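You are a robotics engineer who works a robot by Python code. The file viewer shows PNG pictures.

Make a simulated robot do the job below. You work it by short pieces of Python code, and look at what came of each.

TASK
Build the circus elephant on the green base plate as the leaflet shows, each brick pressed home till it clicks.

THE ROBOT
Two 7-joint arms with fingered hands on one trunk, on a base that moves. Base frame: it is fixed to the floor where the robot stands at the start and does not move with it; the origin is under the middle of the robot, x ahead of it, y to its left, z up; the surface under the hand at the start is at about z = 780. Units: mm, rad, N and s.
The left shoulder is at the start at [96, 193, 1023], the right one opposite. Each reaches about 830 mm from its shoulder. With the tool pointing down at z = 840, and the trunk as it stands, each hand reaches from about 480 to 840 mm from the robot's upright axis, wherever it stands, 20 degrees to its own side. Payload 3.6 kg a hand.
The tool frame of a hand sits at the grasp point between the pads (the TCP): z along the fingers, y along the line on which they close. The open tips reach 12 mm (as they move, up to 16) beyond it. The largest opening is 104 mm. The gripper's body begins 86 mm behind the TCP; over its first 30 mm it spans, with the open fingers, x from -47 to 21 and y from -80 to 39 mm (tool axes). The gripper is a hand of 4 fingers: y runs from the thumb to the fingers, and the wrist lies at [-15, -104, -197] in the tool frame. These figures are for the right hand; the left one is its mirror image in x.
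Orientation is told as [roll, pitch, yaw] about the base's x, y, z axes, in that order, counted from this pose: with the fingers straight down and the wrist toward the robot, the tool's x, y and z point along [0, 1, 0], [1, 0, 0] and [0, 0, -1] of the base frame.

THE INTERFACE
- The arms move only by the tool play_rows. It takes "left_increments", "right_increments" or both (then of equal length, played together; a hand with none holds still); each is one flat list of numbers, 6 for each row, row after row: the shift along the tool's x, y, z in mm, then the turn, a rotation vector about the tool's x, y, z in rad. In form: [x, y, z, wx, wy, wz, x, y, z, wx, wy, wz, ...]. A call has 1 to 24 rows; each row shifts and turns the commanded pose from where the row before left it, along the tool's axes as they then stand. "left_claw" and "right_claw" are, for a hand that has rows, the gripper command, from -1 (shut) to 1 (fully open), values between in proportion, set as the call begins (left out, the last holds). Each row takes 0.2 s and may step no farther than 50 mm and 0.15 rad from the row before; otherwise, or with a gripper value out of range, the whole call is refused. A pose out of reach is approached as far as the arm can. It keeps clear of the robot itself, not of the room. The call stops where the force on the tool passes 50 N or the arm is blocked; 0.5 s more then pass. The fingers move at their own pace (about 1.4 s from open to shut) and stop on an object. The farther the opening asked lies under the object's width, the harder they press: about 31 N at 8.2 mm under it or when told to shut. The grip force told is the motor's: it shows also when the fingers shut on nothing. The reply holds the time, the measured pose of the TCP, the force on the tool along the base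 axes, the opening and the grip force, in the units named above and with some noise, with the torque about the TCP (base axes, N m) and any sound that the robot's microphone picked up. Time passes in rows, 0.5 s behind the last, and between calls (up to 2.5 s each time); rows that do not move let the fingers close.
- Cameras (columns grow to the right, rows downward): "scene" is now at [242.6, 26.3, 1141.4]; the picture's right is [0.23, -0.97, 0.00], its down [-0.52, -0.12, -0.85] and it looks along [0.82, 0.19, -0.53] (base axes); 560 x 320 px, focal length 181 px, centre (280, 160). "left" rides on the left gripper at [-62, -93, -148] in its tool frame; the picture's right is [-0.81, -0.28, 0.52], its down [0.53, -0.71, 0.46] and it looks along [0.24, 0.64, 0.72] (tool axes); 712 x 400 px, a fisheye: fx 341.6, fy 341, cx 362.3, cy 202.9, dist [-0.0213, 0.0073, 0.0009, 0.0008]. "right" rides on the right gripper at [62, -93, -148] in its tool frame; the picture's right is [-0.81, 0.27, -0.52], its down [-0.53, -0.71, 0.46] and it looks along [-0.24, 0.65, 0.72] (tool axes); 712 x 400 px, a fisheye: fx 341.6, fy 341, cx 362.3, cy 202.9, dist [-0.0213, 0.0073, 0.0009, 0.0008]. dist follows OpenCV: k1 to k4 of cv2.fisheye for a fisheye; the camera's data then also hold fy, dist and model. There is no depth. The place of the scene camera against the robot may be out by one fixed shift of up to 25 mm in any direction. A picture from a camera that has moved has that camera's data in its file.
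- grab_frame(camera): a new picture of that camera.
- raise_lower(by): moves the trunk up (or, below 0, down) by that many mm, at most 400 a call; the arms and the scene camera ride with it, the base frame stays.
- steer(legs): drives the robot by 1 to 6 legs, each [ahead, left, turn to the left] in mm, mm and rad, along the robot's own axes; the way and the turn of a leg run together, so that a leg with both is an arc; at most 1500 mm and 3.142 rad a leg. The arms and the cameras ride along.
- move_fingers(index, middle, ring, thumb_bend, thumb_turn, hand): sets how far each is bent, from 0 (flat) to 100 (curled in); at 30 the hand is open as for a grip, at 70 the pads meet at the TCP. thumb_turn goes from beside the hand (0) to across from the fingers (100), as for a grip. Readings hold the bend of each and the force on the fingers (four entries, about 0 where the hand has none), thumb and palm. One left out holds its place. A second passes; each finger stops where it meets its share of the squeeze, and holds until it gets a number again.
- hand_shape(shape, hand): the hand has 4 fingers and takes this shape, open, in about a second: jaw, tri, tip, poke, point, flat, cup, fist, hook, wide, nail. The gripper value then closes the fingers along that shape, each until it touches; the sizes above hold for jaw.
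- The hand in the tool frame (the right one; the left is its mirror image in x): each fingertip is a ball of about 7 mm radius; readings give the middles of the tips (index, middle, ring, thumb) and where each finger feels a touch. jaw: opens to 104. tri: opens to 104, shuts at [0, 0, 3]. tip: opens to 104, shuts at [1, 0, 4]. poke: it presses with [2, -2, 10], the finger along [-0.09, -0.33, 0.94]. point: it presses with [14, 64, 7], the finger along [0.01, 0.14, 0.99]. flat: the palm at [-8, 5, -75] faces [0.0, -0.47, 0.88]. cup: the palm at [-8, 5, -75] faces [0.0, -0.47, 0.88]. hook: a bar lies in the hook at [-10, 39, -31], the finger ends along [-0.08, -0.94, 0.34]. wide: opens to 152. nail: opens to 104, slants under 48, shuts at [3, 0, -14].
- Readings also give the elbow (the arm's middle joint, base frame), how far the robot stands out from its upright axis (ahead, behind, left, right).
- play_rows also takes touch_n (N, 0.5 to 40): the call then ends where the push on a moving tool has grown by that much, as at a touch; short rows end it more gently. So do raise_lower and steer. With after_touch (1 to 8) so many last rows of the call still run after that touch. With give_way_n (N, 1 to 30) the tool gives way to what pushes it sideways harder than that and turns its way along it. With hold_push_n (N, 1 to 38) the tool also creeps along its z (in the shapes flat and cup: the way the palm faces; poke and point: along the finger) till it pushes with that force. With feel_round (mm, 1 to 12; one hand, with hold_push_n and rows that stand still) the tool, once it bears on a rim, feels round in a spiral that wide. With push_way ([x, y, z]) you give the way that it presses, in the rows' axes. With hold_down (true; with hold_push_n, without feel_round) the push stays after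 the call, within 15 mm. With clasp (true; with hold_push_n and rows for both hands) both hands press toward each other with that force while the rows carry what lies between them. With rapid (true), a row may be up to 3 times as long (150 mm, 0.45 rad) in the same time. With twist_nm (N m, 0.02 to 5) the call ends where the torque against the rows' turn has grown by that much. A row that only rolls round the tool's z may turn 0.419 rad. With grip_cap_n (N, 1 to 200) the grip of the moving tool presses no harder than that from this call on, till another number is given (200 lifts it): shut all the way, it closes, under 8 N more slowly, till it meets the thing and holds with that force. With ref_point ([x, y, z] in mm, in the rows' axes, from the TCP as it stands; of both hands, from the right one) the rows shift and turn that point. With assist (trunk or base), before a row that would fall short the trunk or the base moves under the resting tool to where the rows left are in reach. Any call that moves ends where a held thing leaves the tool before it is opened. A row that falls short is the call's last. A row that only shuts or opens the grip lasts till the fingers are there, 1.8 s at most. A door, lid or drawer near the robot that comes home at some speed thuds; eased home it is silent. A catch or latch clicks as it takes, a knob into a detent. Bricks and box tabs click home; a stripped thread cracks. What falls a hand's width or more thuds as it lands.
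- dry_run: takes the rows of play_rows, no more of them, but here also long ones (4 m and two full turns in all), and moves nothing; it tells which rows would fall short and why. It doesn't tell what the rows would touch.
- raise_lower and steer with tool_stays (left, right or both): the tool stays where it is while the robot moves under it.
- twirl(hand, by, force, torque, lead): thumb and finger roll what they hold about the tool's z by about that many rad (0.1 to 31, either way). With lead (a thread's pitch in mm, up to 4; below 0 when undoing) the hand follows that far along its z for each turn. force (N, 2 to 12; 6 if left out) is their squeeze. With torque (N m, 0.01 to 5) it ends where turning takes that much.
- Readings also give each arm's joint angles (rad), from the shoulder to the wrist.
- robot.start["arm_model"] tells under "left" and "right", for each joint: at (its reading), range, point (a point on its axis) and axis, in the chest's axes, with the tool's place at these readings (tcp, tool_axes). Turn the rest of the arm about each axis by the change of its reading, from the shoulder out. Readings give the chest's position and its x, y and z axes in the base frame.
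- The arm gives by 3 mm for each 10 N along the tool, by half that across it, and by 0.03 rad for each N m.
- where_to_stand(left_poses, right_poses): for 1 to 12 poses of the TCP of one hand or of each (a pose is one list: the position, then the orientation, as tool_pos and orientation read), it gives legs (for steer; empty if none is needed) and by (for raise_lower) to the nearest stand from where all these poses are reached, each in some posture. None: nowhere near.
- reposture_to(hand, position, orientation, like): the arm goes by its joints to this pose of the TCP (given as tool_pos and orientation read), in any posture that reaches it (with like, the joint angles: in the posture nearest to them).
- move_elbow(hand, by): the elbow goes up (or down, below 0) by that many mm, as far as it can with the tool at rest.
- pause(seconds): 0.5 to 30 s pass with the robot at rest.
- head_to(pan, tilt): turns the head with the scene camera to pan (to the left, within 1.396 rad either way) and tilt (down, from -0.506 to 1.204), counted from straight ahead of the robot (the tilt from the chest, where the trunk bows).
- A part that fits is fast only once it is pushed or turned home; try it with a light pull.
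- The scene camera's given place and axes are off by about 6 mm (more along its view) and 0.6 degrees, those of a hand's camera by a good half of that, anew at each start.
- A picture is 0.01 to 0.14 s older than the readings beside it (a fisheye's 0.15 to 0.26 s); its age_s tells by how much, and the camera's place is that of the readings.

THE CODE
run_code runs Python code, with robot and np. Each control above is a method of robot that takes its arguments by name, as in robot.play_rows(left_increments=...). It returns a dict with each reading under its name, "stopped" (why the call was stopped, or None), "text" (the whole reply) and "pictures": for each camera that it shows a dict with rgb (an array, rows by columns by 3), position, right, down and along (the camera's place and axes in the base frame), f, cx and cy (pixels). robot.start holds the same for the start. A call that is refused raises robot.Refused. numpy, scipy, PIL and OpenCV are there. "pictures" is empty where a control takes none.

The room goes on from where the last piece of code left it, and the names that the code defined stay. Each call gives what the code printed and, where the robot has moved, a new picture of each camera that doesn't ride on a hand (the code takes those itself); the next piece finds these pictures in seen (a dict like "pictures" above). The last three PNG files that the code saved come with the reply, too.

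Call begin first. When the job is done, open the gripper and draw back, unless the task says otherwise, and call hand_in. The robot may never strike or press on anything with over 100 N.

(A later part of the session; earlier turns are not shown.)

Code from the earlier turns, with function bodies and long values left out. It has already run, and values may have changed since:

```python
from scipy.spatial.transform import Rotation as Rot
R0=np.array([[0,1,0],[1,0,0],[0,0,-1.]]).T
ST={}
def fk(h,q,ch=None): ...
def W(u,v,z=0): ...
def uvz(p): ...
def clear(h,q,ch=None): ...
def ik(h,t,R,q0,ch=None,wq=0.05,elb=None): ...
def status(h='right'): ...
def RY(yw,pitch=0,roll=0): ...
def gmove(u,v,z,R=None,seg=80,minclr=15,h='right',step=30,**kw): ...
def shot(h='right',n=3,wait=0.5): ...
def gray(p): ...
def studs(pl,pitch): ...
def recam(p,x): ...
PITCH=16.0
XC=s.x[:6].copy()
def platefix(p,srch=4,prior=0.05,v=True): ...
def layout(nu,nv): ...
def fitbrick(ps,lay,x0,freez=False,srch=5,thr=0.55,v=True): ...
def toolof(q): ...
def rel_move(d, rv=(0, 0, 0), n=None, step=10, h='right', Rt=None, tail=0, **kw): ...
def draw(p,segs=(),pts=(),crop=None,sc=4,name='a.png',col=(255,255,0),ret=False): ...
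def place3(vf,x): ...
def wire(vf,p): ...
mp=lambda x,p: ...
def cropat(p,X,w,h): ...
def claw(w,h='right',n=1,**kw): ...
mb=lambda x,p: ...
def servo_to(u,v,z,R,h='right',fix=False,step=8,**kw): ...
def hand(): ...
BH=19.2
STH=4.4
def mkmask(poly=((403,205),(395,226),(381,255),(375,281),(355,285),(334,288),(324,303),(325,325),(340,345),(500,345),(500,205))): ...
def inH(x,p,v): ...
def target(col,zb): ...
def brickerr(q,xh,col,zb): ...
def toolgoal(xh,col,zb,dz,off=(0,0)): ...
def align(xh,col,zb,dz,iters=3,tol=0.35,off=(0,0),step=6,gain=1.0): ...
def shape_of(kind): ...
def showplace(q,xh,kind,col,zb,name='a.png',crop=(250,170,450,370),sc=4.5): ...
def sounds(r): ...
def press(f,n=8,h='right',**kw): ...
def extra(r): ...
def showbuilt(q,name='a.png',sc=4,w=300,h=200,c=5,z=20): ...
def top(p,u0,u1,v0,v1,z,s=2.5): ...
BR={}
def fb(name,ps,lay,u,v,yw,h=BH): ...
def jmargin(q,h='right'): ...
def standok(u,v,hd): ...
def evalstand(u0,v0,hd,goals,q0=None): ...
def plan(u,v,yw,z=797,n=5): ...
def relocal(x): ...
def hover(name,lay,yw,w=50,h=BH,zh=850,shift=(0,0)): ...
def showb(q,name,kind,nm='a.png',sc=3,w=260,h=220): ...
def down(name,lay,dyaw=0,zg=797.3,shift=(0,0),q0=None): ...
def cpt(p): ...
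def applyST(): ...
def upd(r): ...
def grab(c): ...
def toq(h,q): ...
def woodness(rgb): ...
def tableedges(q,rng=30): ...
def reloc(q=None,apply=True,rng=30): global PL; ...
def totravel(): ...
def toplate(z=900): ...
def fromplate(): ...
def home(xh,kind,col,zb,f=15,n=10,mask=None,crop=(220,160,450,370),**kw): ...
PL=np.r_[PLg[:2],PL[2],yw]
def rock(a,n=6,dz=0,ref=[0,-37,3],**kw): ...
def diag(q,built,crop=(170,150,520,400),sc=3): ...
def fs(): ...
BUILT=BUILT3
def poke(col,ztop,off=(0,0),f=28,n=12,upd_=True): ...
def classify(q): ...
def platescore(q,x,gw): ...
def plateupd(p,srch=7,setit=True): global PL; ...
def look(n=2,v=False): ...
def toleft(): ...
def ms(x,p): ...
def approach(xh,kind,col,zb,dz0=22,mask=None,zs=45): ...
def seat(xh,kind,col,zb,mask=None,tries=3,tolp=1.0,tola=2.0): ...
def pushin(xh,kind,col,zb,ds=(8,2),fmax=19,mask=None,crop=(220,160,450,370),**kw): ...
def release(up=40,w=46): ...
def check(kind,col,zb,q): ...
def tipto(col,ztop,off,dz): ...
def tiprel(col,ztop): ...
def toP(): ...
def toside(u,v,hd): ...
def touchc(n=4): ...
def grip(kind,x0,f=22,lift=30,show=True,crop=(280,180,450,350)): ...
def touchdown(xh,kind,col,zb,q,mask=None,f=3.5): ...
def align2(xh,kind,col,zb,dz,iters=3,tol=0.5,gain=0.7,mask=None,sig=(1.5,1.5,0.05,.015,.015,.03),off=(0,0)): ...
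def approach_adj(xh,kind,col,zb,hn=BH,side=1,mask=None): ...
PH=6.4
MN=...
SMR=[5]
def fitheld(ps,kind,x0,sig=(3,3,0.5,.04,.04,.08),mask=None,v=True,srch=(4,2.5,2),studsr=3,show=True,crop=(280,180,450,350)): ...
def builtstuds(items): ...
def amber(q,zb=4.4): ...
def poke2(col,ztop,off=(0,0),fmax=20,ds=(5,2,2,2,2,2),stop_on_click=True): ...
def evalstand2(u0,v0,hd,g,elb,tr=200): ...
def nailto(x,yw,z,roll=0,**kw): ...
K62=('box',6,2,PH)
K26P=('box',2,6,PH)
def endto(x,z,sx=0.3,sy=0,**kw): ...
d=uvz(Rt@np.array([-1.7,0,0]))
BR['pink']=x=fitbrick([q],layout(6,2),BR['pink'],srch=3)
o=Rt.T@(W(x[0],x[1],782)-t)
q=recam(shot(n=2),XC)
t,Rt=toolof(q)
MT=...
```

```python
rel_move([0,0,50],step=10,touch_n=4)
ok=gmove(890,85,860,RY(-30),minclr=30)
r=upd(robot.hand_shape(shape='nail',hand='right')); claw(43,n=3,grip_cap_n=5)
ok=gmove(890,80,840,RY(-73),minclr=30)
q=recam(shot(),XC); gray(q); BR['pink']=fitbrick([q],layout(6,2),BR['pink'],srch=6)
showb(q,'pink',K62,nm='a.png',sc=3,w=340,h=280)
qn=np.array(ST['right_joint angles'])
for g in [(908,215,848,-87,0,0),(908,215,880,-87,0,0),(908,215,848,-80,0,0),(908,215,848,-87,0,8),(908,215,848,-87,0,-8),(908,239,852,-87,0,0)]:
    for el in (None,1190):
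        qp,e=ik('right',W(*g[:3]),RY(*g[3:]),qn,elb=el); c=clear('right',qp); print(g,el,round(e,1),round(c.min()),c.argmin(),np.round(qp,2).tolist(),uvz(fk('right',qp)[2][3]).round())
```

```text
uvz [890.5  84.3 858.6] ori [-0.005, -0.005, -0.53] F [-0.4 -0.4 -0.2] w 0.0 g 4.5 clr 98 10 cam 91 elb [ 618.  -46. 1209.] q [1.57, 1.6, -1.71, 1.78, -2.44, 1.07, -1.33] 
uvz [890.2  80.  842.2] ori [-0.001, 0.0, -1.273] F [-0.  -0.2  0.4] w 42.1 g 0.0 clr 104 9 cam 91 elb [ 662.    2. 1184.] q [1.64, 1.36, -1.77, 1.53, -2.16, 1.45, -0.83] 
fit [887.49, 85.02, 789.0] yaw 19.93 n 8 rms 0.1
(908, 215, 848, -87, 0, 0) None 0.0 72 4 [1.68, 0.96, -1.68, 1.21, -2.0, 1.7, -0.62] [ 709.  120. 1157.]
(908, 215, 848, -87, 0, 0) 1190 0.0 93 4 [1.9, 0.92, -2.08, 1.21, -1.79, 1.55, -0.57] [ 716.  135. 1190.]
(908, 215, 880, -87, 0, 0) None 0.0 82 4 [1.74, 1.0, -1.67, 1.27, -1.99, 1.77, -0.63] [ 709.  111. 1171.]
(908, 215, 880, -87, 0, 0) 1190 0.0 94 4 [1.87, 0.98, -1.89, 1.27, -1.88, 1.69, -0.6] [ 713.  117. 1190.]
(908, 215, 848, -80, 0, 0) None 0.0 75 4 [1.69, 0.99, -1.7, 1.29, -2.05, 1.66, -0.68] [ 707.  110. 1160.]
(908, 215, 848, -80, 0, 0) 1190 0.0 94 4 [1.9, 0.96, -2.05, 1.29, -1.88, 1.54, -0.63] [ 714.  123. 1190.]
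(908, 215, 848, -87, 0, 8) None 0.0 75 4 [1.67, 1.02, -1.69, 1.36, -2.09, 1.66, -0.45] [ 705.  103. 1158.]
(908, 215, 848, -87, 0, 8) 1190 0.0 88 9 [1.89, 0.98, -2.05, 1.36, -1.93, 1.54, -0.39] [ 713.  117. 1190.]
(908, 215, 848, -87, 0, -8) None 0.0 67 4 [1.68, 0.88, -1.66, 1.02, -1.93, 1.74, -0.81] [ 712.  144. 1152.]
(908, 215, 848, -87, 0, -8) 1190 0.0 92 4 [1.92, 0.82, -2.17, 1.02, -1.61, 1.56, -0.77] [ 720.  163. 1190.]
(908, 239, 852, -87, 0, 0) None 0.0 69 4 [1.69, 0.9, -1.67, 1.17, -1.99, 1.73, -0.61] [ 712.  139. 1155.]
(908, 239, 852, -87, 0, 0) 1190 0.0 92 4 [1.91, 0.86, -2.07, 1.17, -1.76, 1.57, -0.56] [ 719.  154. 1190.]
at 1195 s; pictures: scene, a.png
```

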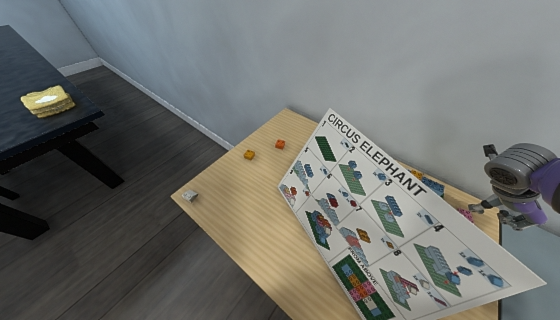

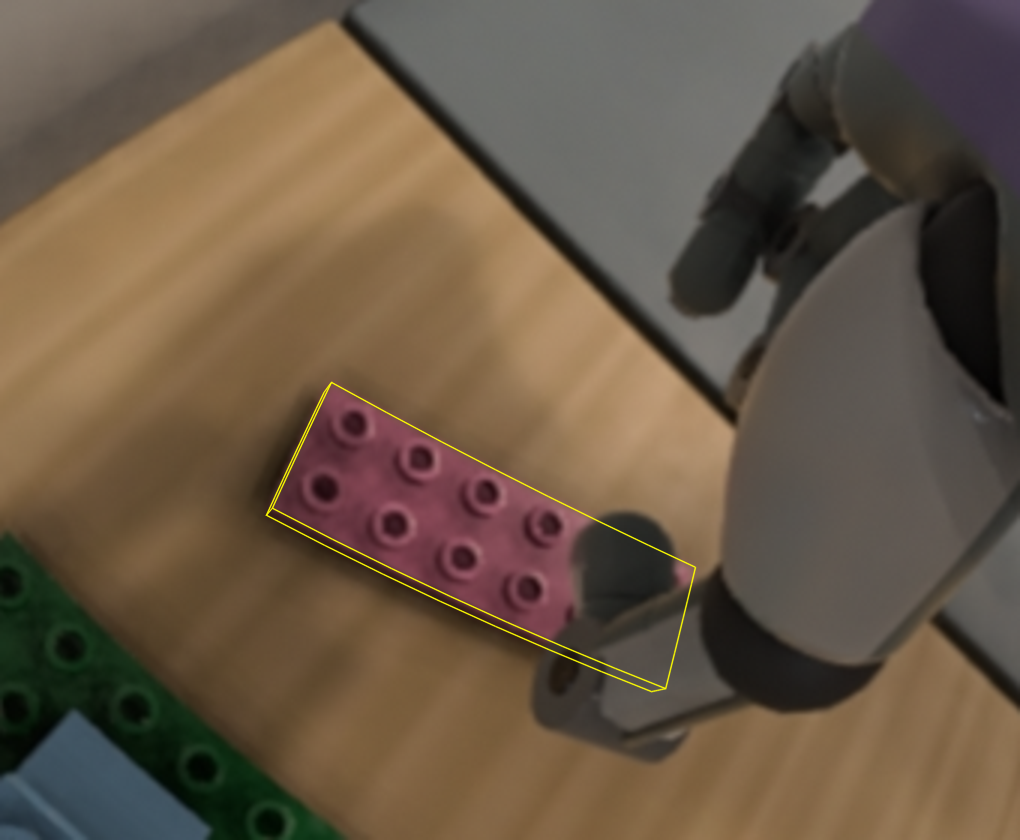

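```python
yw=np.degrees(BR['pink'][3])-90
nailto(BR['pink'],yw,800,0,step=8,touch_n=4); status()
q=recam(shot(),XC); gray(q); BR['pink']=fitbrick([q],layout(6,2),BR['pink'],srch=4)
nailto(BR['pink'],yw,786,0,step=3,touch_n=3); status()
q=recam(shot(),XC); gray(q); x=fitbrick([q],layout(6,2),BR['pink'],srch=3); t,Rt=toolof(q); o=Rt.T@(W(x[0],x[1],782)-t); print(uvz(t),o)
d=uvz(Rt@np.array([o[0]+0.2,o[1]+0.3,0])); rel_move([d[0],d[1],-6],step=2,Rt=Rt,touch_n=3)
r=press(3,n=10); status(); hand()
q=recam(shot(n=2),XC); gray(q); x=fitbrick([q],layout(6,2),x,srch=3); t,Rt=toolof(q); o=Rt.T@(W(x[0],x[1],782)-t); print(uvz(t),o); BR['pink']=x
showb(q,'pink',K62,nm='a.png',sc=3,w=340,h=280)
```

```text
uvz [886.4  85.3 799.4] ori [-0.006, -0.002, -1.225] F [ 0.6  1.  -0.8] w 42.1 g 0.1 clr 92 9 cam 91 elb [ 668.   21. 1170.] q [1.56, 1.3, -1.79, 1.47, -2.19, 1.35, -0.79] 
fit [888.13, 84.25, 789.0] yaw 19.62 n 9 rms 0.22
uvz [886.7  86.  784.4] ori [0.004, 0.003, -1.225] F [-0.1 -0.2 -0.5] w 42.1 g 0.1 clr 89 9 cam 91 elb [ 671.   21. 1163.] q [1.53, 1.28, -1.8, 1.44, -2.2, 1.31, -0.77] 
fit [887.45, 84.65, 789.0] yaw 19.93 n 8 rms 0.17
[887.3  84.9 786. ] [0.  0.3 4. ]
uvz [886.8  85.4 773.7] ori [0.004, -0.001, -1.224] F [ 1.5 -0.5  2.3] w 42.7 g 0.0 clr 88 9 cam 91 elb [ 672.   30. 1156.] q [1.5, 1.25, -1.8, 1.41, -2.2, 1.28, -0.76] 
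{'wrist_force': [1.3, -0.9, 2.3], 'moment': [-0.04, 0.0, 0.01], 'width': 42.7, 'finger_force': 0.0, 'bend': [63.0, 93.0, 95.0, 41.0, 100.0], 'finger forces': [2.5, 0.0, 0.0, 0.0, 0.0, 0.0], 'fingertips': [[1.1, 29.6, -14.1], [-9.1, -4.1, -47.5], [-24.9, -6.8, -55.0], [1.5, -28.2, -14.9]], 'touch': [[5.2, 25.5, -6.9], None, None, None]} []
fit [887.33, 85.74, 789.0] yaw 19.63 n 7 rms 0.23
[888.   85.4 774.5] [-0.5 -0.6 -7.5]
at 1204 s; pictures: scene, a.png
```

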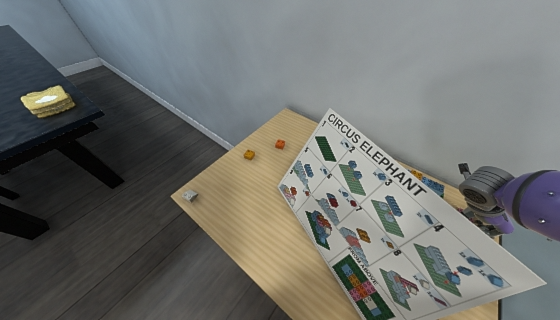

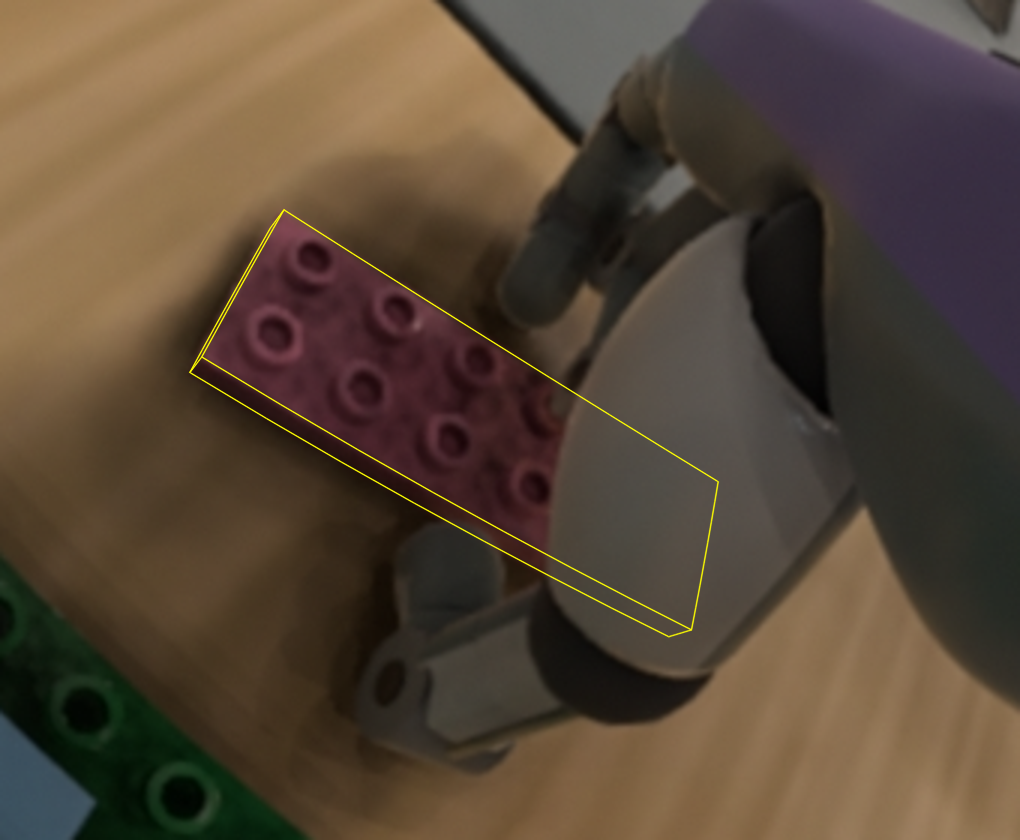

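```python
r=press(4,n=5); fs()
r=upd(robot.play_rows(right_increments=[0.]*6*6,right_claw=-1,grip_cap_n=5,hold_push_n=3)); hand()
rel_move([0,0,20],step=7); hand()
q=recam(shot(n=1),XC); gray(q); SMR[0]=1
xh=fitheld([q],K26P,np.array([0,0,4.,0,0,0]),sig=(2,2,1,.15,.05,.08),mask=MN,show=False)
if ST['right_width']>24 and abs(xh[3])<0.25:
    B,Rb=target(7,3*BH+4.4); c=uvz(B); ywp=np.degrees(PL[3])-90
    ok=gmove(890,95,880,RY(-78),seg=100,minclr=30)
    ok=ok and gmove(c[0],c[1],c[2]+22,RY(ywp),seg=130,minclr=30)
    p=shot(n=1); q=recam(p,XC); gray(q)
    xh=fitheld([q],K26P,xh,sig=(2,2,1,.15,.05,.08),mask=MN,show=False); fs()
    segs=wire((inH(xh,q,shape_of(K26P)[0][0]),shape_of(K26P)[0][1]),q)
    draw(q,segs,pts=list(studs(PL,PITCH))+list(builtstuds(BUILT[5:])),crop=(150,100,500,400),sc=3.5)
    try: q2=platefix(p)
    except Exception as e: print(e)
```

```text
[4.5, 0.0, 0.0, 0.1, 0.6, 0.0] [0.4, -0.4, 3.8] [[5.4, 25.1, -6.6], None, None, [-2.8, -24.2, -6.6]]
{'wrist_force': [0.8, 0.8, 3.9], 'moment': [-0.02, 0.0, 0.04], 'width': 26.9, 'finger_force': 4.5, 'bend': [71.0, 97.0, 99.0, 50.0, 100.0], 'finger forces': [8.8, 0.0, 0.1, 0.1, 7.2, 0.0], 'fingertips': [[1.8, 19.8, -13.4], [-9.1, -3.8, -52.7], [-24.7, -7.4, -60.9], [1.9, -22.8, -15.6]], 'touch': [[1.5, 14.2, -9.8], None, None, [-0.4, -16.6, -10.3]]} []
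{'wrist_force': [-0.1, 0.8, 1.1], 'moment': [0.0, 0.03, 0.0], 'width': 26.6, 'finger_force': 5.3, 'bend': [71.0, 99.0, 100.0, 50.0, 100.0], 'finger forces': [5.1, 0.0, 0.0, 0.0, 5.0, 0.0], 'fingertips': [[1.8, 19.8, -13.4], [-8.8, -3.5, -56.5], [-25.3, -5.2, -63.6], [2.2, -21.9, -14.5]], 'touch': [[0.3, 14.1, -10.3], None, None, [0.2, -16.0, -9.0]]} []
held [-0.35, -0.05, 3.92] rot deg [-3.85, 0.94, -0.37] studs 7 res [ 0.3  0.   0.1  0.6 -0.1  0.2 -0.1  0.1]
uvz [890.9  94.1 880.6] ori [0.004, 0.001, -1.362] F [-0.5 -0.4  0.2] w 26.6 g 5.3 clr 114 9 cam 91 elb [ 660.    5. 1192.] q [1.67, 1.37, -1.66, 1.56, -2.12, 1.61, -0.8] 
uvz [906.1 214.7 868.9] ori [-0.005, -0.003, -1.518] F [ 0.  -0.1  0.2] w 26.5 g 5.4 clr 78 4 cam 91 elb [ 707.  111. 1163.] q [1.7, 0.99, -1.66, 1.26, -2.0, 1.75, -0.63] 
held [-0.58, -0.41, 3.67] rot deg [-6.51, 0.95, 0.53] studs 7 res [ 0.3 -0.4  0.3  0.8 -0.1 -0.1  0.1 -0.3]
[4.9, 0.0, 0.1, 0.0, 4.9, 0.1] [0.3, -0.3, 0.3] [[0.1, 14.7, -9.9], None, None, [0.5, -16.9, -8.7]]
platefix n 11 rms 0.19 dx [-1.  -1.2  0.1] [-0.0139, 0.0005, -0.0024]
at 1212 s; pictures: scene, a.png
```

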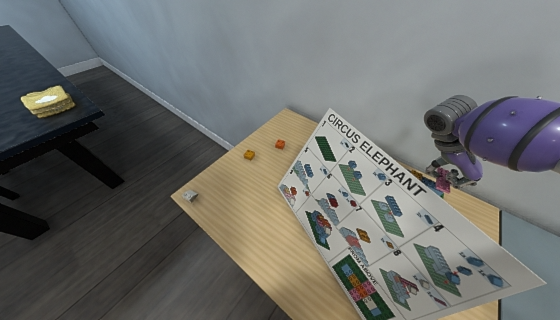

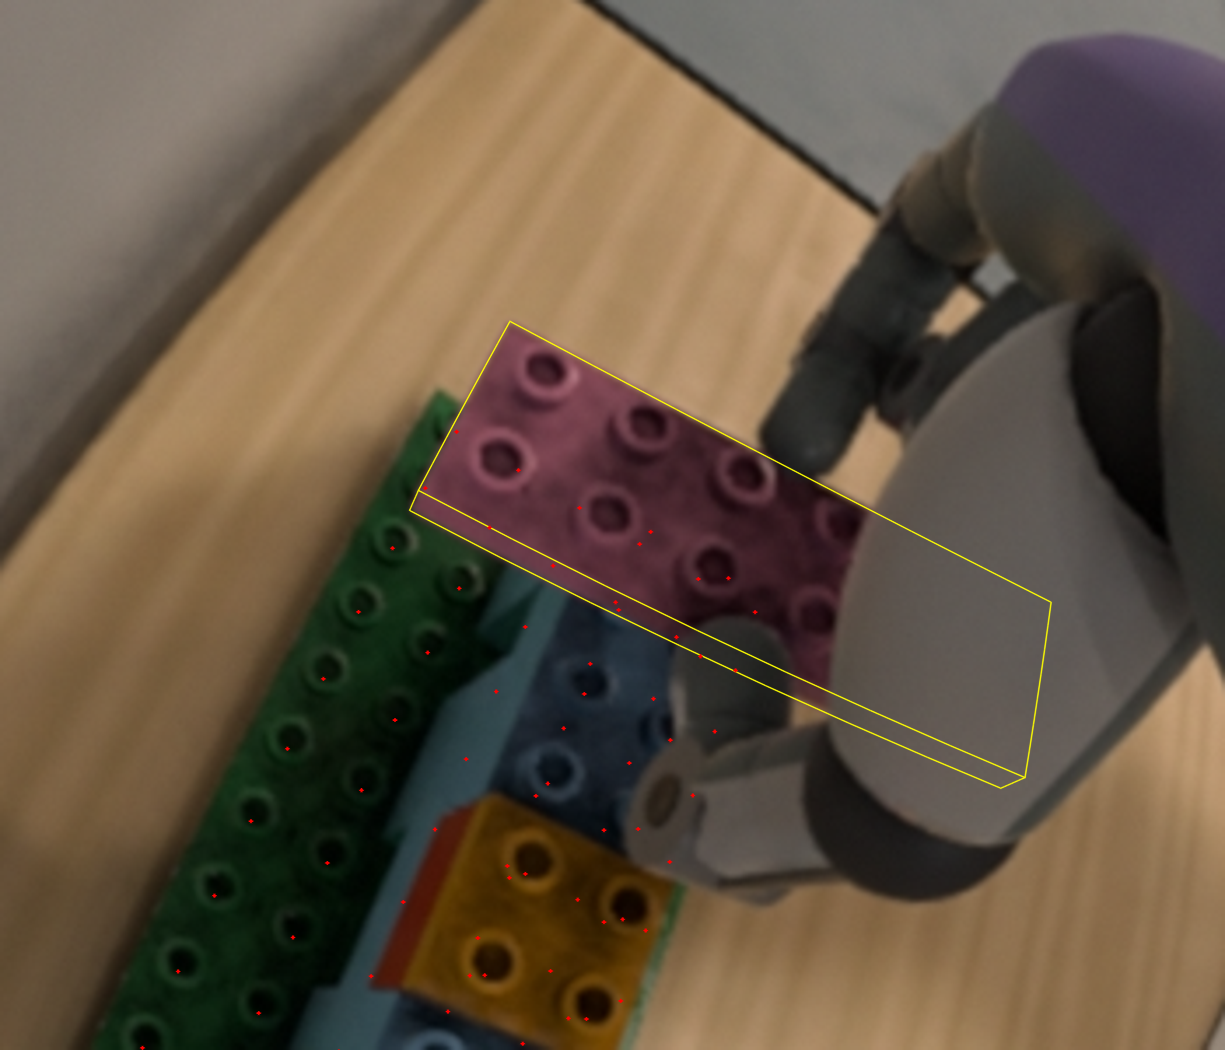

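```python
def pinkerr(q,xh,col,zb):
    B,Rb=target(col,zb); t,R=toolof(q); RH=R@R0; b=t+RH@xh[:3]; Rc=RH@Rot.from_rotvec(xh[3:]).as_matrix()@Rot.from_euler('z',90,degrees=True).as_matrix()
    return Rb.T@(b-B), np.degrees(Rot.from_matrix(Rb.T@Rc).as_rotvec())
e,a=pinkerr(q2,xh,7,3*BH+4.4); print(e,a)
r=rel_move([-e[0],-e[1]-0.5,-(e[2]-7)],[0,0,-np.radians(a[2])],step=6,touch_n=3)
q=platefix(shot(n=1)); xh=fitheld([q],K26P,xh,sig=(2,2,1,.15,.05,.08),mask=MN,show=False); e,a=pinkerr(q,xh,7,3*BH+4.4); print(e,a)
r=rel_move([-0.7*e[0],-0.7*e[1]-0.5,-1],n=1)
r=rel_move([0,0,-(e[2]+3)],step=1,touch_n=2); status(); fs()
q=platefix(shot(n=1)); xh=fitheld([q],K26P,xh,sig=(2,2,1,.15,.05,.08),mask=MN,show=False); e,a=pinkerr(q,xh,7,3*BH+4.4); print(e,a,ST['right_mean force'])
segs=wire((inH(xh,q,shape_of(K26P)[0][0]),shape_of(K26P)[0][1]),q)
draw(q,segs,pts=list(builtstuds(BUILT[5:])),crop=(150,100,500,400),sc=3.5)
```

```text
[-0.4 -0.2 26.5] [1.5 7.  0.7]
platefix n 11 rms 0.18 dx [-0.3 -0.9 -1.1] [-0.0067, 0.0028, -0.0039]
held [-0.49, -0.43, 3.6] rot deg [-6.7, 0.89, 0.65] studs 7 res [ 0.2 -0.2  0.3  0.6 -0.1  0.1 -0.  -0.2]
[ 0.9 -0.3  5.5] [ 1.1  7.2 -0.2]
uvz [906.9 214.1 842.9] ori [-0.003, -0.002, -1.533] F [-0.1  0.5  1. ] w 26.5 g 5.2 clr 69 4 cam 91 elb [ 707.  120. 1149.] q [1.66, 0.95, -1.66, 1.19, -2.0, 1.7, -0.62] stopped in row 6 (right hand): the force on the tool changed by as much as was asked; the commanded pose now lies on the row's line, as far along as the tool got
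[5.3, 0.0, 0.1, 0.0, 5.8, 0.0] [0.0, 0.5, 1.0] [[0.3, 14.9, -9.8], None, None, [0.4, -16.8, -10.0]]
platefix n 11 rms 0.17 dx [-0.  -3.5  0.1] [-0.0198, -0.0054, -0.0027]
held [-0.17, -0.03, 3.31] rot deg [0.52, 0.93, 1.16] studs 6 res [ 0.1 -0.1  0.1  0.6 -0.1  0.   0.1 -0. ]
[ 0.1 -0.6  0.6] [ 1.9 -0.1  0.2] [0.01, 0.32, 0.74]
at 1216 s; pictures: scene, a.png
```

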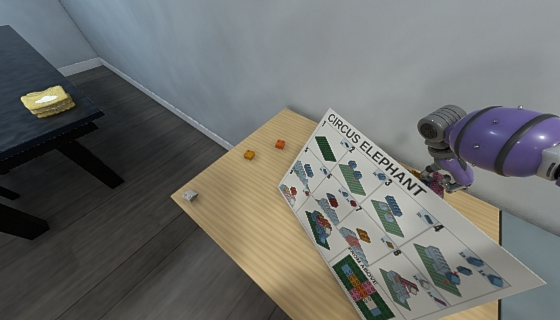

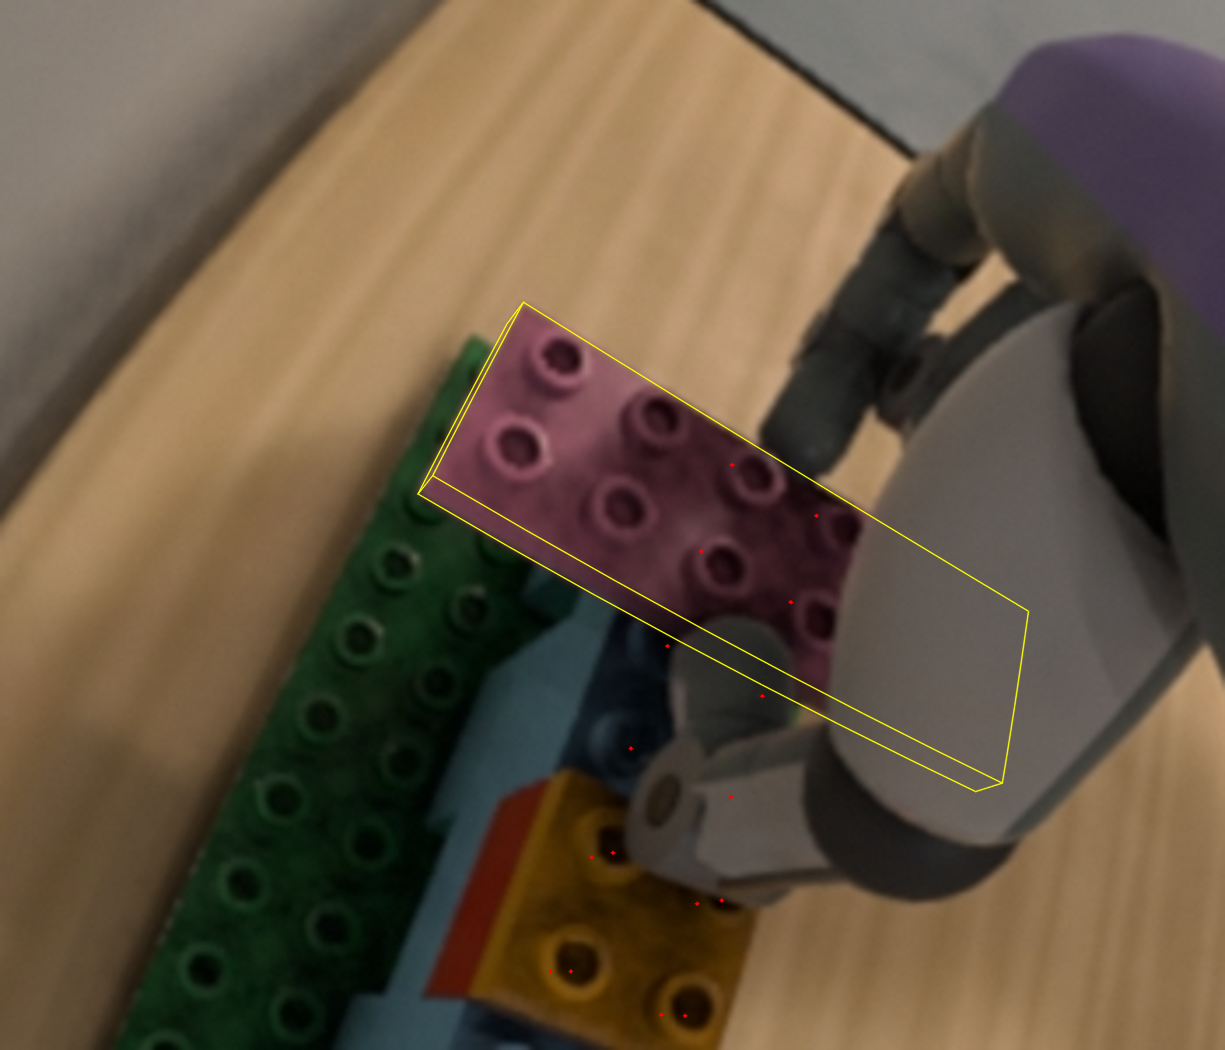

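```python
claw(35,n=4,grip_cap_n=5); fs()
r=rel_move([0,0,24],step=4,touch_n=3); fs(); print(r['stopped'])
ok=gmove(903,210,920,RY(-87),minclr=30)
ok=gmove(895,200,925,RY(3),minclr=30)
r=upd(robot.hand_shape(shape='tri',hand='right')); claw(104,n=3,grip_cap_n=10)
q=look(); B,Rb=target(7,3*BH+4.4)
xp_=fitbrick([q],layout(6,2),np.r_[uvz(B+[0,0,PH+STH]),PL[3]],srch=4); print(Rb.T@(W(*xp_[:3])-B),np.degrees(xp_[3]-PL[3]),PL)
(vv,ff),sl=shape_of(K62)
draw(q,wire(place3((vv,ff),[xp_[0],xp_[1],B[2],xp_[3]]),q),crop=cropat(q,B,340,260),sc=3.5)
```

```text
[0.1, 0.1, 0.0, 0.0, 0.7, 0.0] [0.6, 0.3, 0.4] [None, None, None, [-3.9, -47.7, -11.8]]
[0.0, 0.0, 0.1, 0.1, 0.0, 0.0] [-0.2, 0.6, 0.2] None
None
uvz [904.  210.9 919. ] ori [-0.002, -0.001, -1.522] F [ 0.2  0.6 -0.8] w 34.0 g 0.0 clr 94 4 cam 91 elb [ 703.   92. 1183.] q [1.78, 1.06, -1.62, 1.36, -2.0, 1.87, -0.65] 
uvz [896.7 199.  925.3] ori [-0.006, -0.001, 0.048] F [ 0.8  0.5 -0.2] w 34.0 g 0.0 clr 104 10 cam 91 elb [ 624.  -40. 1212.] q [1.74, 1.57, -1.65, 1.9, -2.33, 0.99, -1.87] 
fit [906.15, 215.52, 857.18] yaw 2.95 n 12 rms 0.14
[-0.  -0.5 10.8] 0.015025306413668456 [904.5 248.  788.8   0.1]
at 1228 s; pictures: scene, a.png
```

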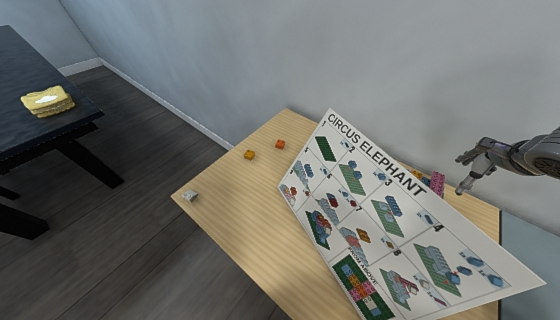

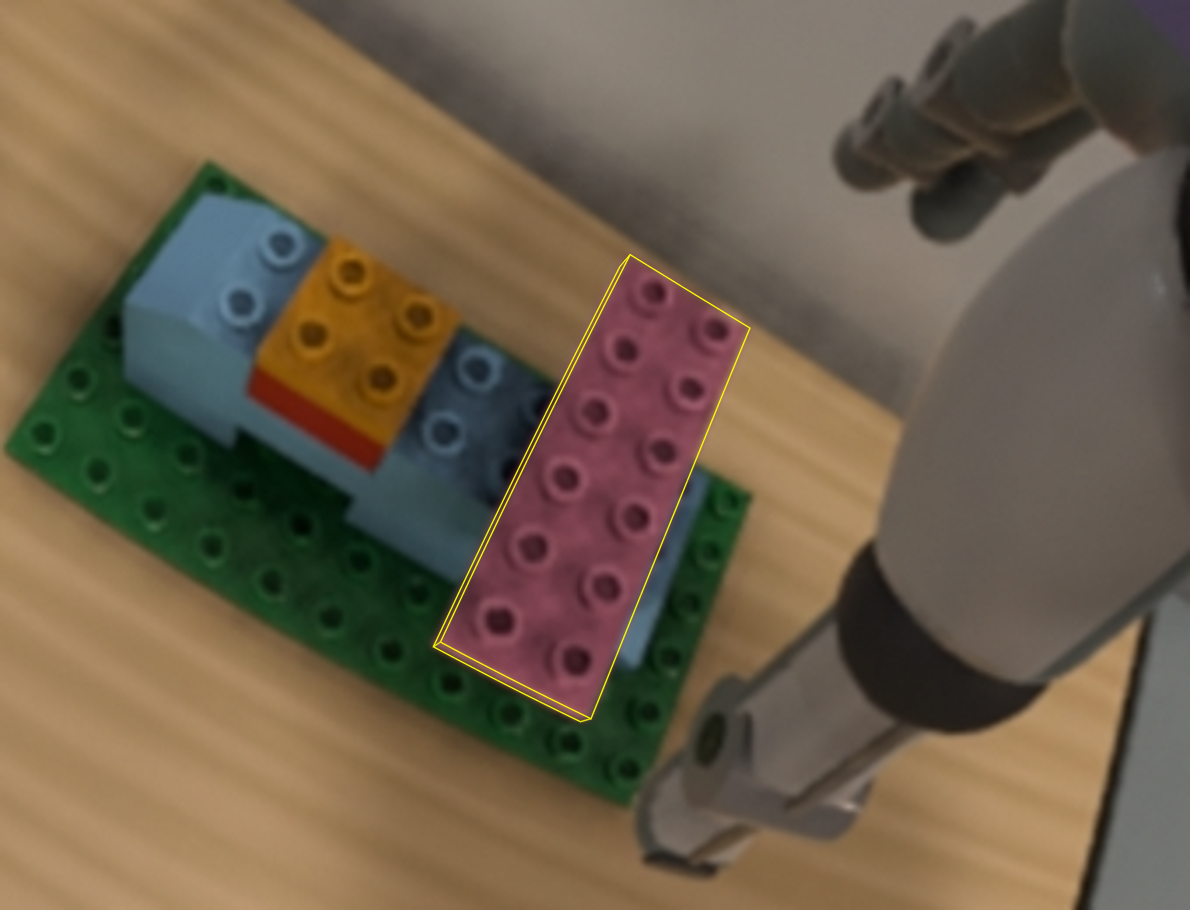

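```python
r=upd(robot.move_fingers(index=27,middle=27,thumb_bend=29,hand='right'))
Bp=W(xp_[0],xp_[1],B[2]); Rg=RY(np.degrees(PL[3]))
def toend(dz,step=6,gain=1):
    q=look(); B,Rb=target(7,3*BH+4.4); t,Rt=toolof(q); tg=B+Rb@np.array([0.3,-0.5-0.3,dz]); Rg=Rb@R0
    d=uvz(tg-t); print('d',d)
    return rel_move(d*gain,uvz(Rot.from_matrix(Rg@Rt.T).as_rotvec()),step=step,Rt=Rt,touch_n=2.5)
toend(32,10); toend(20,4); r=toend(5.5,2); status(); hand()
q=look(); t,Rt=toolof(q); B,Rb=target(7,3*BH+4.4); print(Rb.T@(t-B))
xp_=fitbrick([q],layout(6,2),np.r_[uvz(B+[0,0,PH+STH]),PL[3]],srch=3); print(Rb.T@(W(*xp_[:3])-B),np.degrees(xp_[3]-PL[3]))
draw(q,wire(place3((vv,ff),[xp_[0],xp_[1],B[2],xp_[3]]),q),crop=(200,120,480,400),sc=3.5)
```

```text
d [ 11.1  13.7 -46.5]
d [  2.9  -0.3 -12.7]
d [ -1.   -1.  -14.3]
uvz [908.4 214.2 851.6] ori [0.004, 0.006, 0.054] F [-0.1 -0.   0.2] w 108.3 g 0.1 clr 89 10 cam 91 elb [ 655.  -10. 1191.] q [1.71, 1.42, -1.82, 1.73, -2.44, 0.82, -1.71] 
{'wrist_force': [-0.1, 0.0, 0.2], 'moment': [-0.01, -0.01, -0.06], 'width': 108.3, 'finger_force': 0.1, 'bend': [27.0, 27.0, 95.0, 28.0, 97.0], 'finger forces': [0.0, 0.0, 0.0, 0.1, 0.1, 0.0], 'fingertips': [[6.8, 62.6, 1.3], [-10.4, 63.4, 2.9], [-24.7, -6.9, -56.5], [-0.2, -60.9, 1.7]]} []
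[ 0.8 -0.1  6.6]
fit [905.86, 215.27, 857.18] yaw 2.86 n 8 rms 0.45
[-0.5  0.4 10.8] 0.09004282410464484
at 1238 s; pictures: scene, a.png
```

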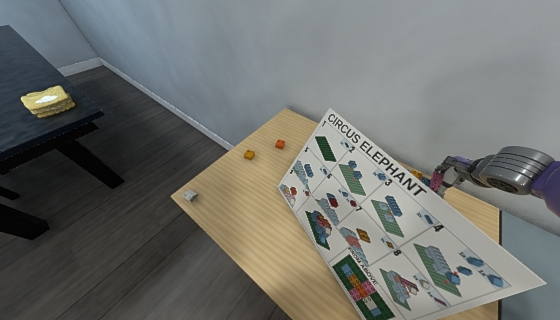

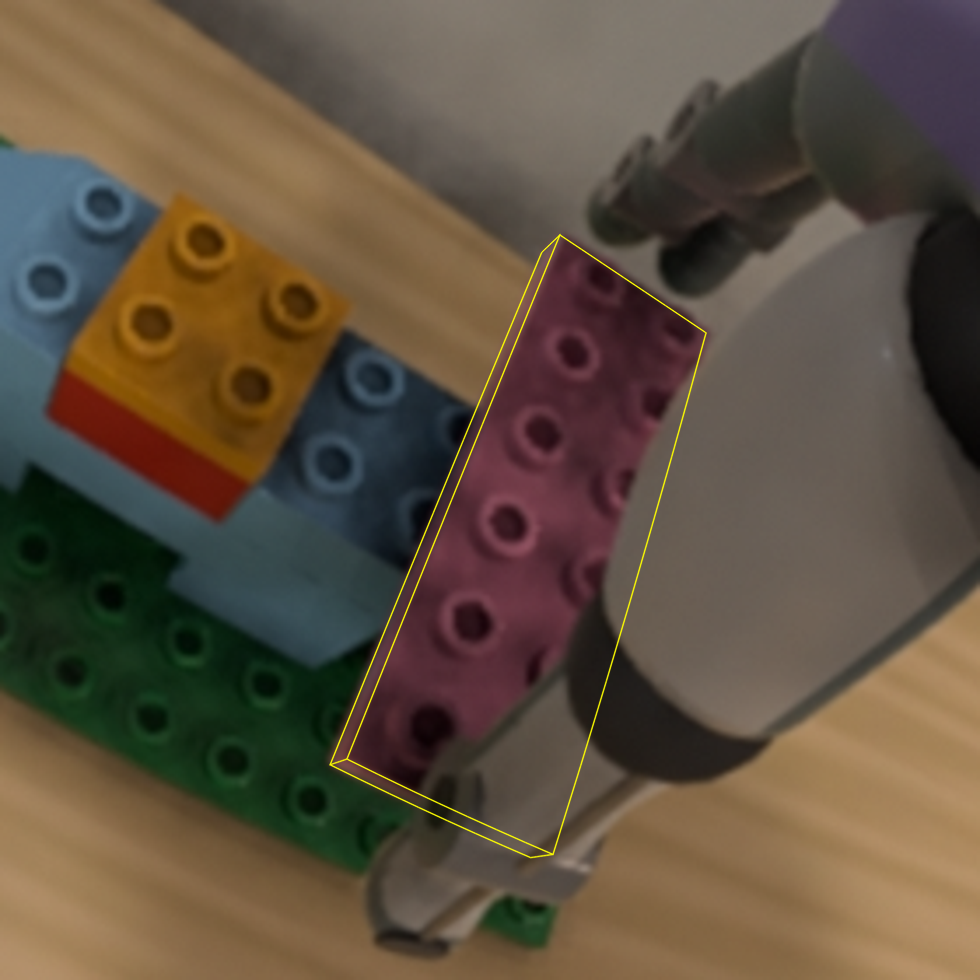

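```python
rel_move([-0.6,0,-0.6],n=1)
claw(0,n=6,grip_cap_n=5); hand()
claw(0,n=3,grip_cap_n=10); hand()
q=look(); t,Rt=toolof(q); B,Rb=target(7,3*BH+4.4); o=Rb.T@(t-B); print(o); hand()
SMR[0]=3
MT=mkmask(poly=((440,175),(415,195),(398,220),(383,250),(374,280),(372,295),(362,310),(338,325),(325,332),(312,350),(308,372),(325,390),(520,390),(520,175)))
xh=fitheld([q],K62,np.array([0,0.3,-5.5,0,0,0]),sig=(2,2,0.5,.05,.03,.05),mask=MT,crop=(260,150,460,400))
```

```text
{'wrist_force': [-0.1, 0.0, 0.0], 'moment': [-0.01, -0.03, -0.03], 'width': 92.4, 'finger_force': 4.9, 'bend': [35.0, 35.0, 100.0, 34.0, 98.0], 'finger forces': [3.4, 1.9, 0.0, 0.0, 5.3, 0.1], 'fingertips': [[9.0, 53.0, 3.7], [-9.1, 52.0, 4.5], [-24.8, -6.8, -62.8], [-0.4, -53.7, 2.7]], 'touch': [[9.1, 48.3, -3.2], [-8.8, 48.2, 1.0], None, [0.8, -47.5, -1.2]]} []
{'wrist_force': [-0.9, 0.6, 0.9], 'moment': [-0.05, 0.0, 0.01], 'width': 91.2, 'finger_force': 9.4, 'bend': [35.0, 36.0, 100.0, 35.0, 98.0], 'finger forces': [6.0, 3.8, 0.0, 0.1, 10.1, 0.0], 'fingertips': [[8.2, 52.3, 3.6], [-9.1, 52.0, 4.5], [-24.9, -3.9, -65.1], [-0.4, -53.7, 2.7]], 'touch': [[8.7, 47.9, -4.0], [-9.6, 48.5, -0.3], None, [0.6, -47.5, -1.4]]} []
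[ 1.2 -0.5  5.6]
{'wrist_force': [0.2, -0.4, 1.3], 'moment': [0.0, 0.03, -0.02], 'width': 90.9, 'finger_force': 10.6, 'bend': [35.0, 36.0, 100.0, 35.0, 98.0], 'finger forces': [6.1, 4.0, 0.0, 0.0, 10.1, 0.0], 'fingertips': [[8.2, 52.3, 3.6], [-9.1, 52.0, 4.5], [-24.9, -3.9, -65.1], [-0.4, -53.7, 2.7]], 'touch': [[9.5, 48.2, -3.4], [-9.3, 48.0, -0.2], None, [-0.1, -47.9, -0.9]]} []
held [1.1, 0.97, -5.41] rot deg [0.96, -2.77, 0.56] studs 7 res [ 0.1 -0.1 -0.5  0.  -0.2  0.3 -0.2 -0.2]
at 1242 s; pictures: scene, a.png
```

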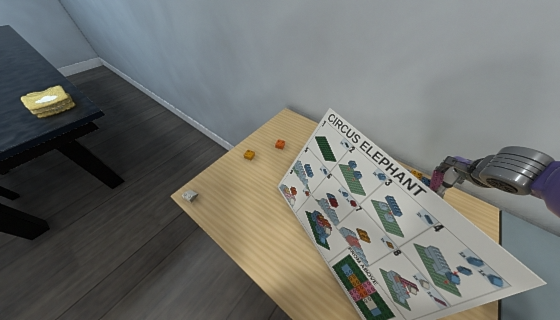

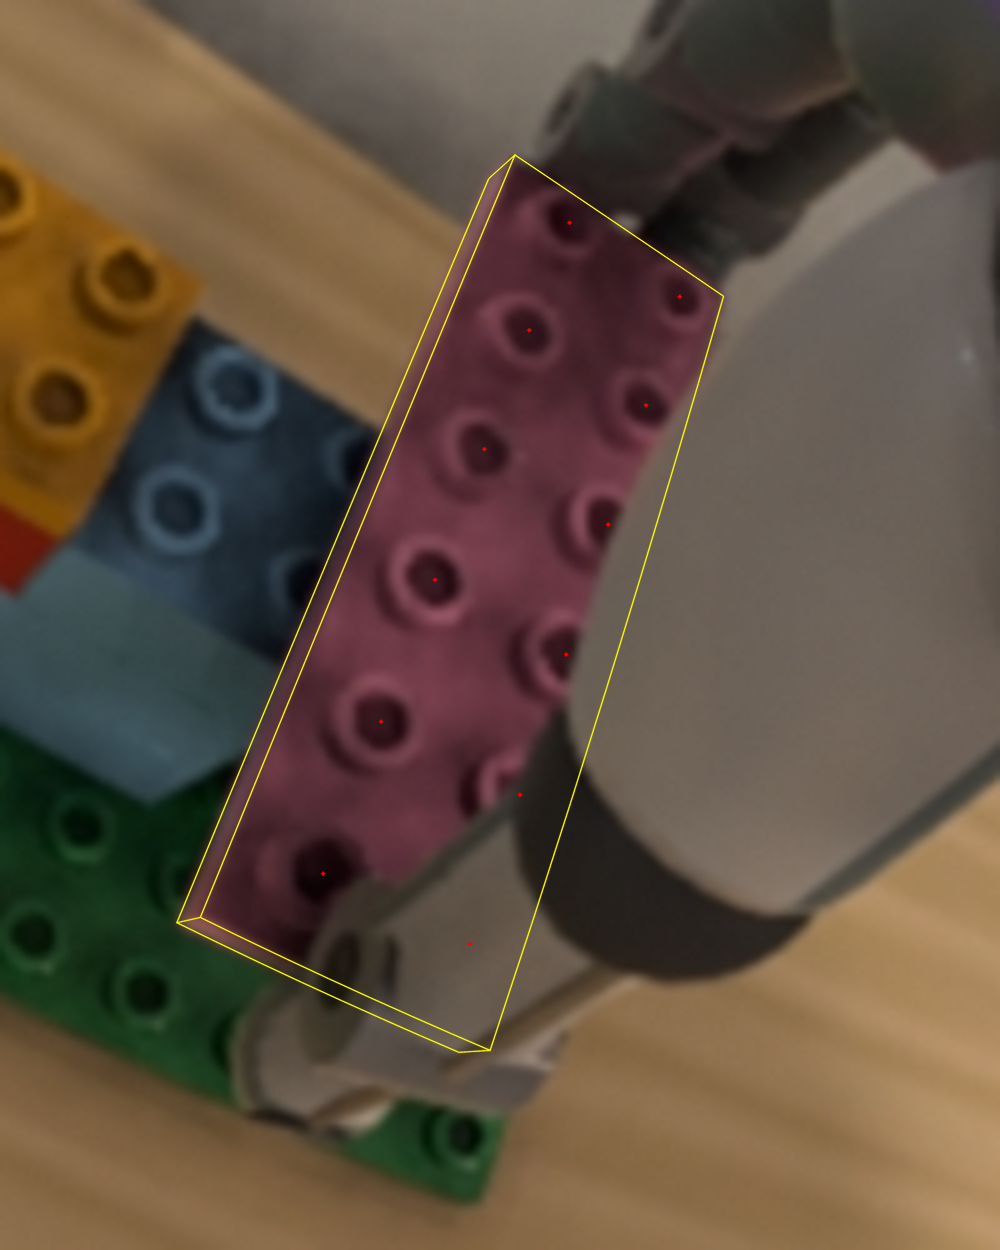

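```python
rel_move([0,0,4],step=2); hand()
q=look(n=1); xh=fitheld([q],K62,xh,sig=(2,2,0.3,.05,.03,.05),mask=MT,show=False); e,a=brickerr(q,xh,7,3*BH); print(e,a); hand()
if ST['right_width']>88 and e[2]>6:
    xh,q=align2(xh,K62,5.5,3*BH,8.5,iters=1,mask=MT,off=(0,-2.5),sig=(1.5,1.5,0.1,.02,.02,.03))
    xh,q=align2(xh,K62,5.5,3*BH,7.5,iters=3,mask=MT,off=(0,-0.3),tol=0.6,sig=(1.5,1.5,0.1,.02,.02,.03))
hand(); showplace(q,xh,K62,5.5,3*BH,crop=(230,150,460,400),sc=4.5)
```

```text
{'wrist_force': [0.1, 0.4, 0.3], 'moment': [0.0, 0.01, -0.01], 'width': 90.6, 'finger_force': 10.1, 'bend': [35.0, 36.0, 100.0, 35.0, 98.0], 'finger forces': [6.3, 3.3, 0.0, 0.1, 9.8, 0.0], 'fingertips': [[8.2, 52.3, 3.6], [-9.1, 52.0, 4.5], [-24.9, -3.9, -65.1], [-0.6, -53.3, 3.3]], 'touch': [[9.9, 47.7, -2.9], [-8.5, 47.8, -1.7], None, [-0.2, -47.7, -1.1]]} []
held [0.96, 0.65, -5.38] rot deg [-4.34, -2.63, 0.44] studs 7 res [-0.5 -0.2 -0.6 -0.2 -0.2  0.2 -0.  -0.1]
[ 1.5 -0.1  7.7] [-4.3 -2.4  0.7]
{'wrist_force': [-0.3, 0.4, 0.1], 'moment': [-0.01, 0.01, 0.0], 'width': 89.1, 'finger_force': 9.8, 'bend': [36.0, 36.0, 100.0, 35.0, 98.0], 'finger forces': [6.5, 3.1, 0.0, 0.0, 9.8, 0.0], 'fingertips': [[8.8, 52.9, 2.7], [-8.7, 51.2, 4.1], [-24.8, -3.2, -65.7], [-0.4, -54.4, 3.5]], 'touch': [[9.3, 47.7, -1.7], [-9.0, 48.0, -1.1], None, [0.1, -47.9, -0.3]]} []
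 err [1.89, -24.36, 7.61] [-3.78, -2.93, 1.16] held [1.14, 0.57] [-4.0, -3.1, 0.9]
 err [1.59, -3.2, 8.59] [-9.44, 1.09, -0.84] held [1.46, -0.2] [-12.9, -3.3, -0.1]
 err [1.25, -2.68, 8.66] [-4.63, 1.31, -0.23] held [1.34, 0.4] [-8.0, -2.8, 0.7]
 err [-0.35, -0.62, 8.65] [-0.61, -0.81, 0.34] held [1.31, 0.42] [-7.7, -3.1, 1.1]
{'wrist_force': [0.2, 0.0, 0.8], 'moment': [0.02, -0.01, 0.0], 'width': 88.6, 'finger_force': 9.6, 'bend': [36.0, 37.0, 100.0, 36.0, 98.0], 'finger forces': [6.6, 3.3, 0.0, 0.0, 10.0, 0.0], 'fingertips': [[8.9, 51.7, 4.4], [-8.3, 51.1, 4.5], [-24.8, -3.2, -65.7], [-1.1, -53.8, 3.4]], 'touch': [[9.2, 47.2, -2.5], [-8.2, 48.0, -1.7], None, [0.0, -47.6, -0.6]]} []
at 1247 s; pictures: scene, a.png
```

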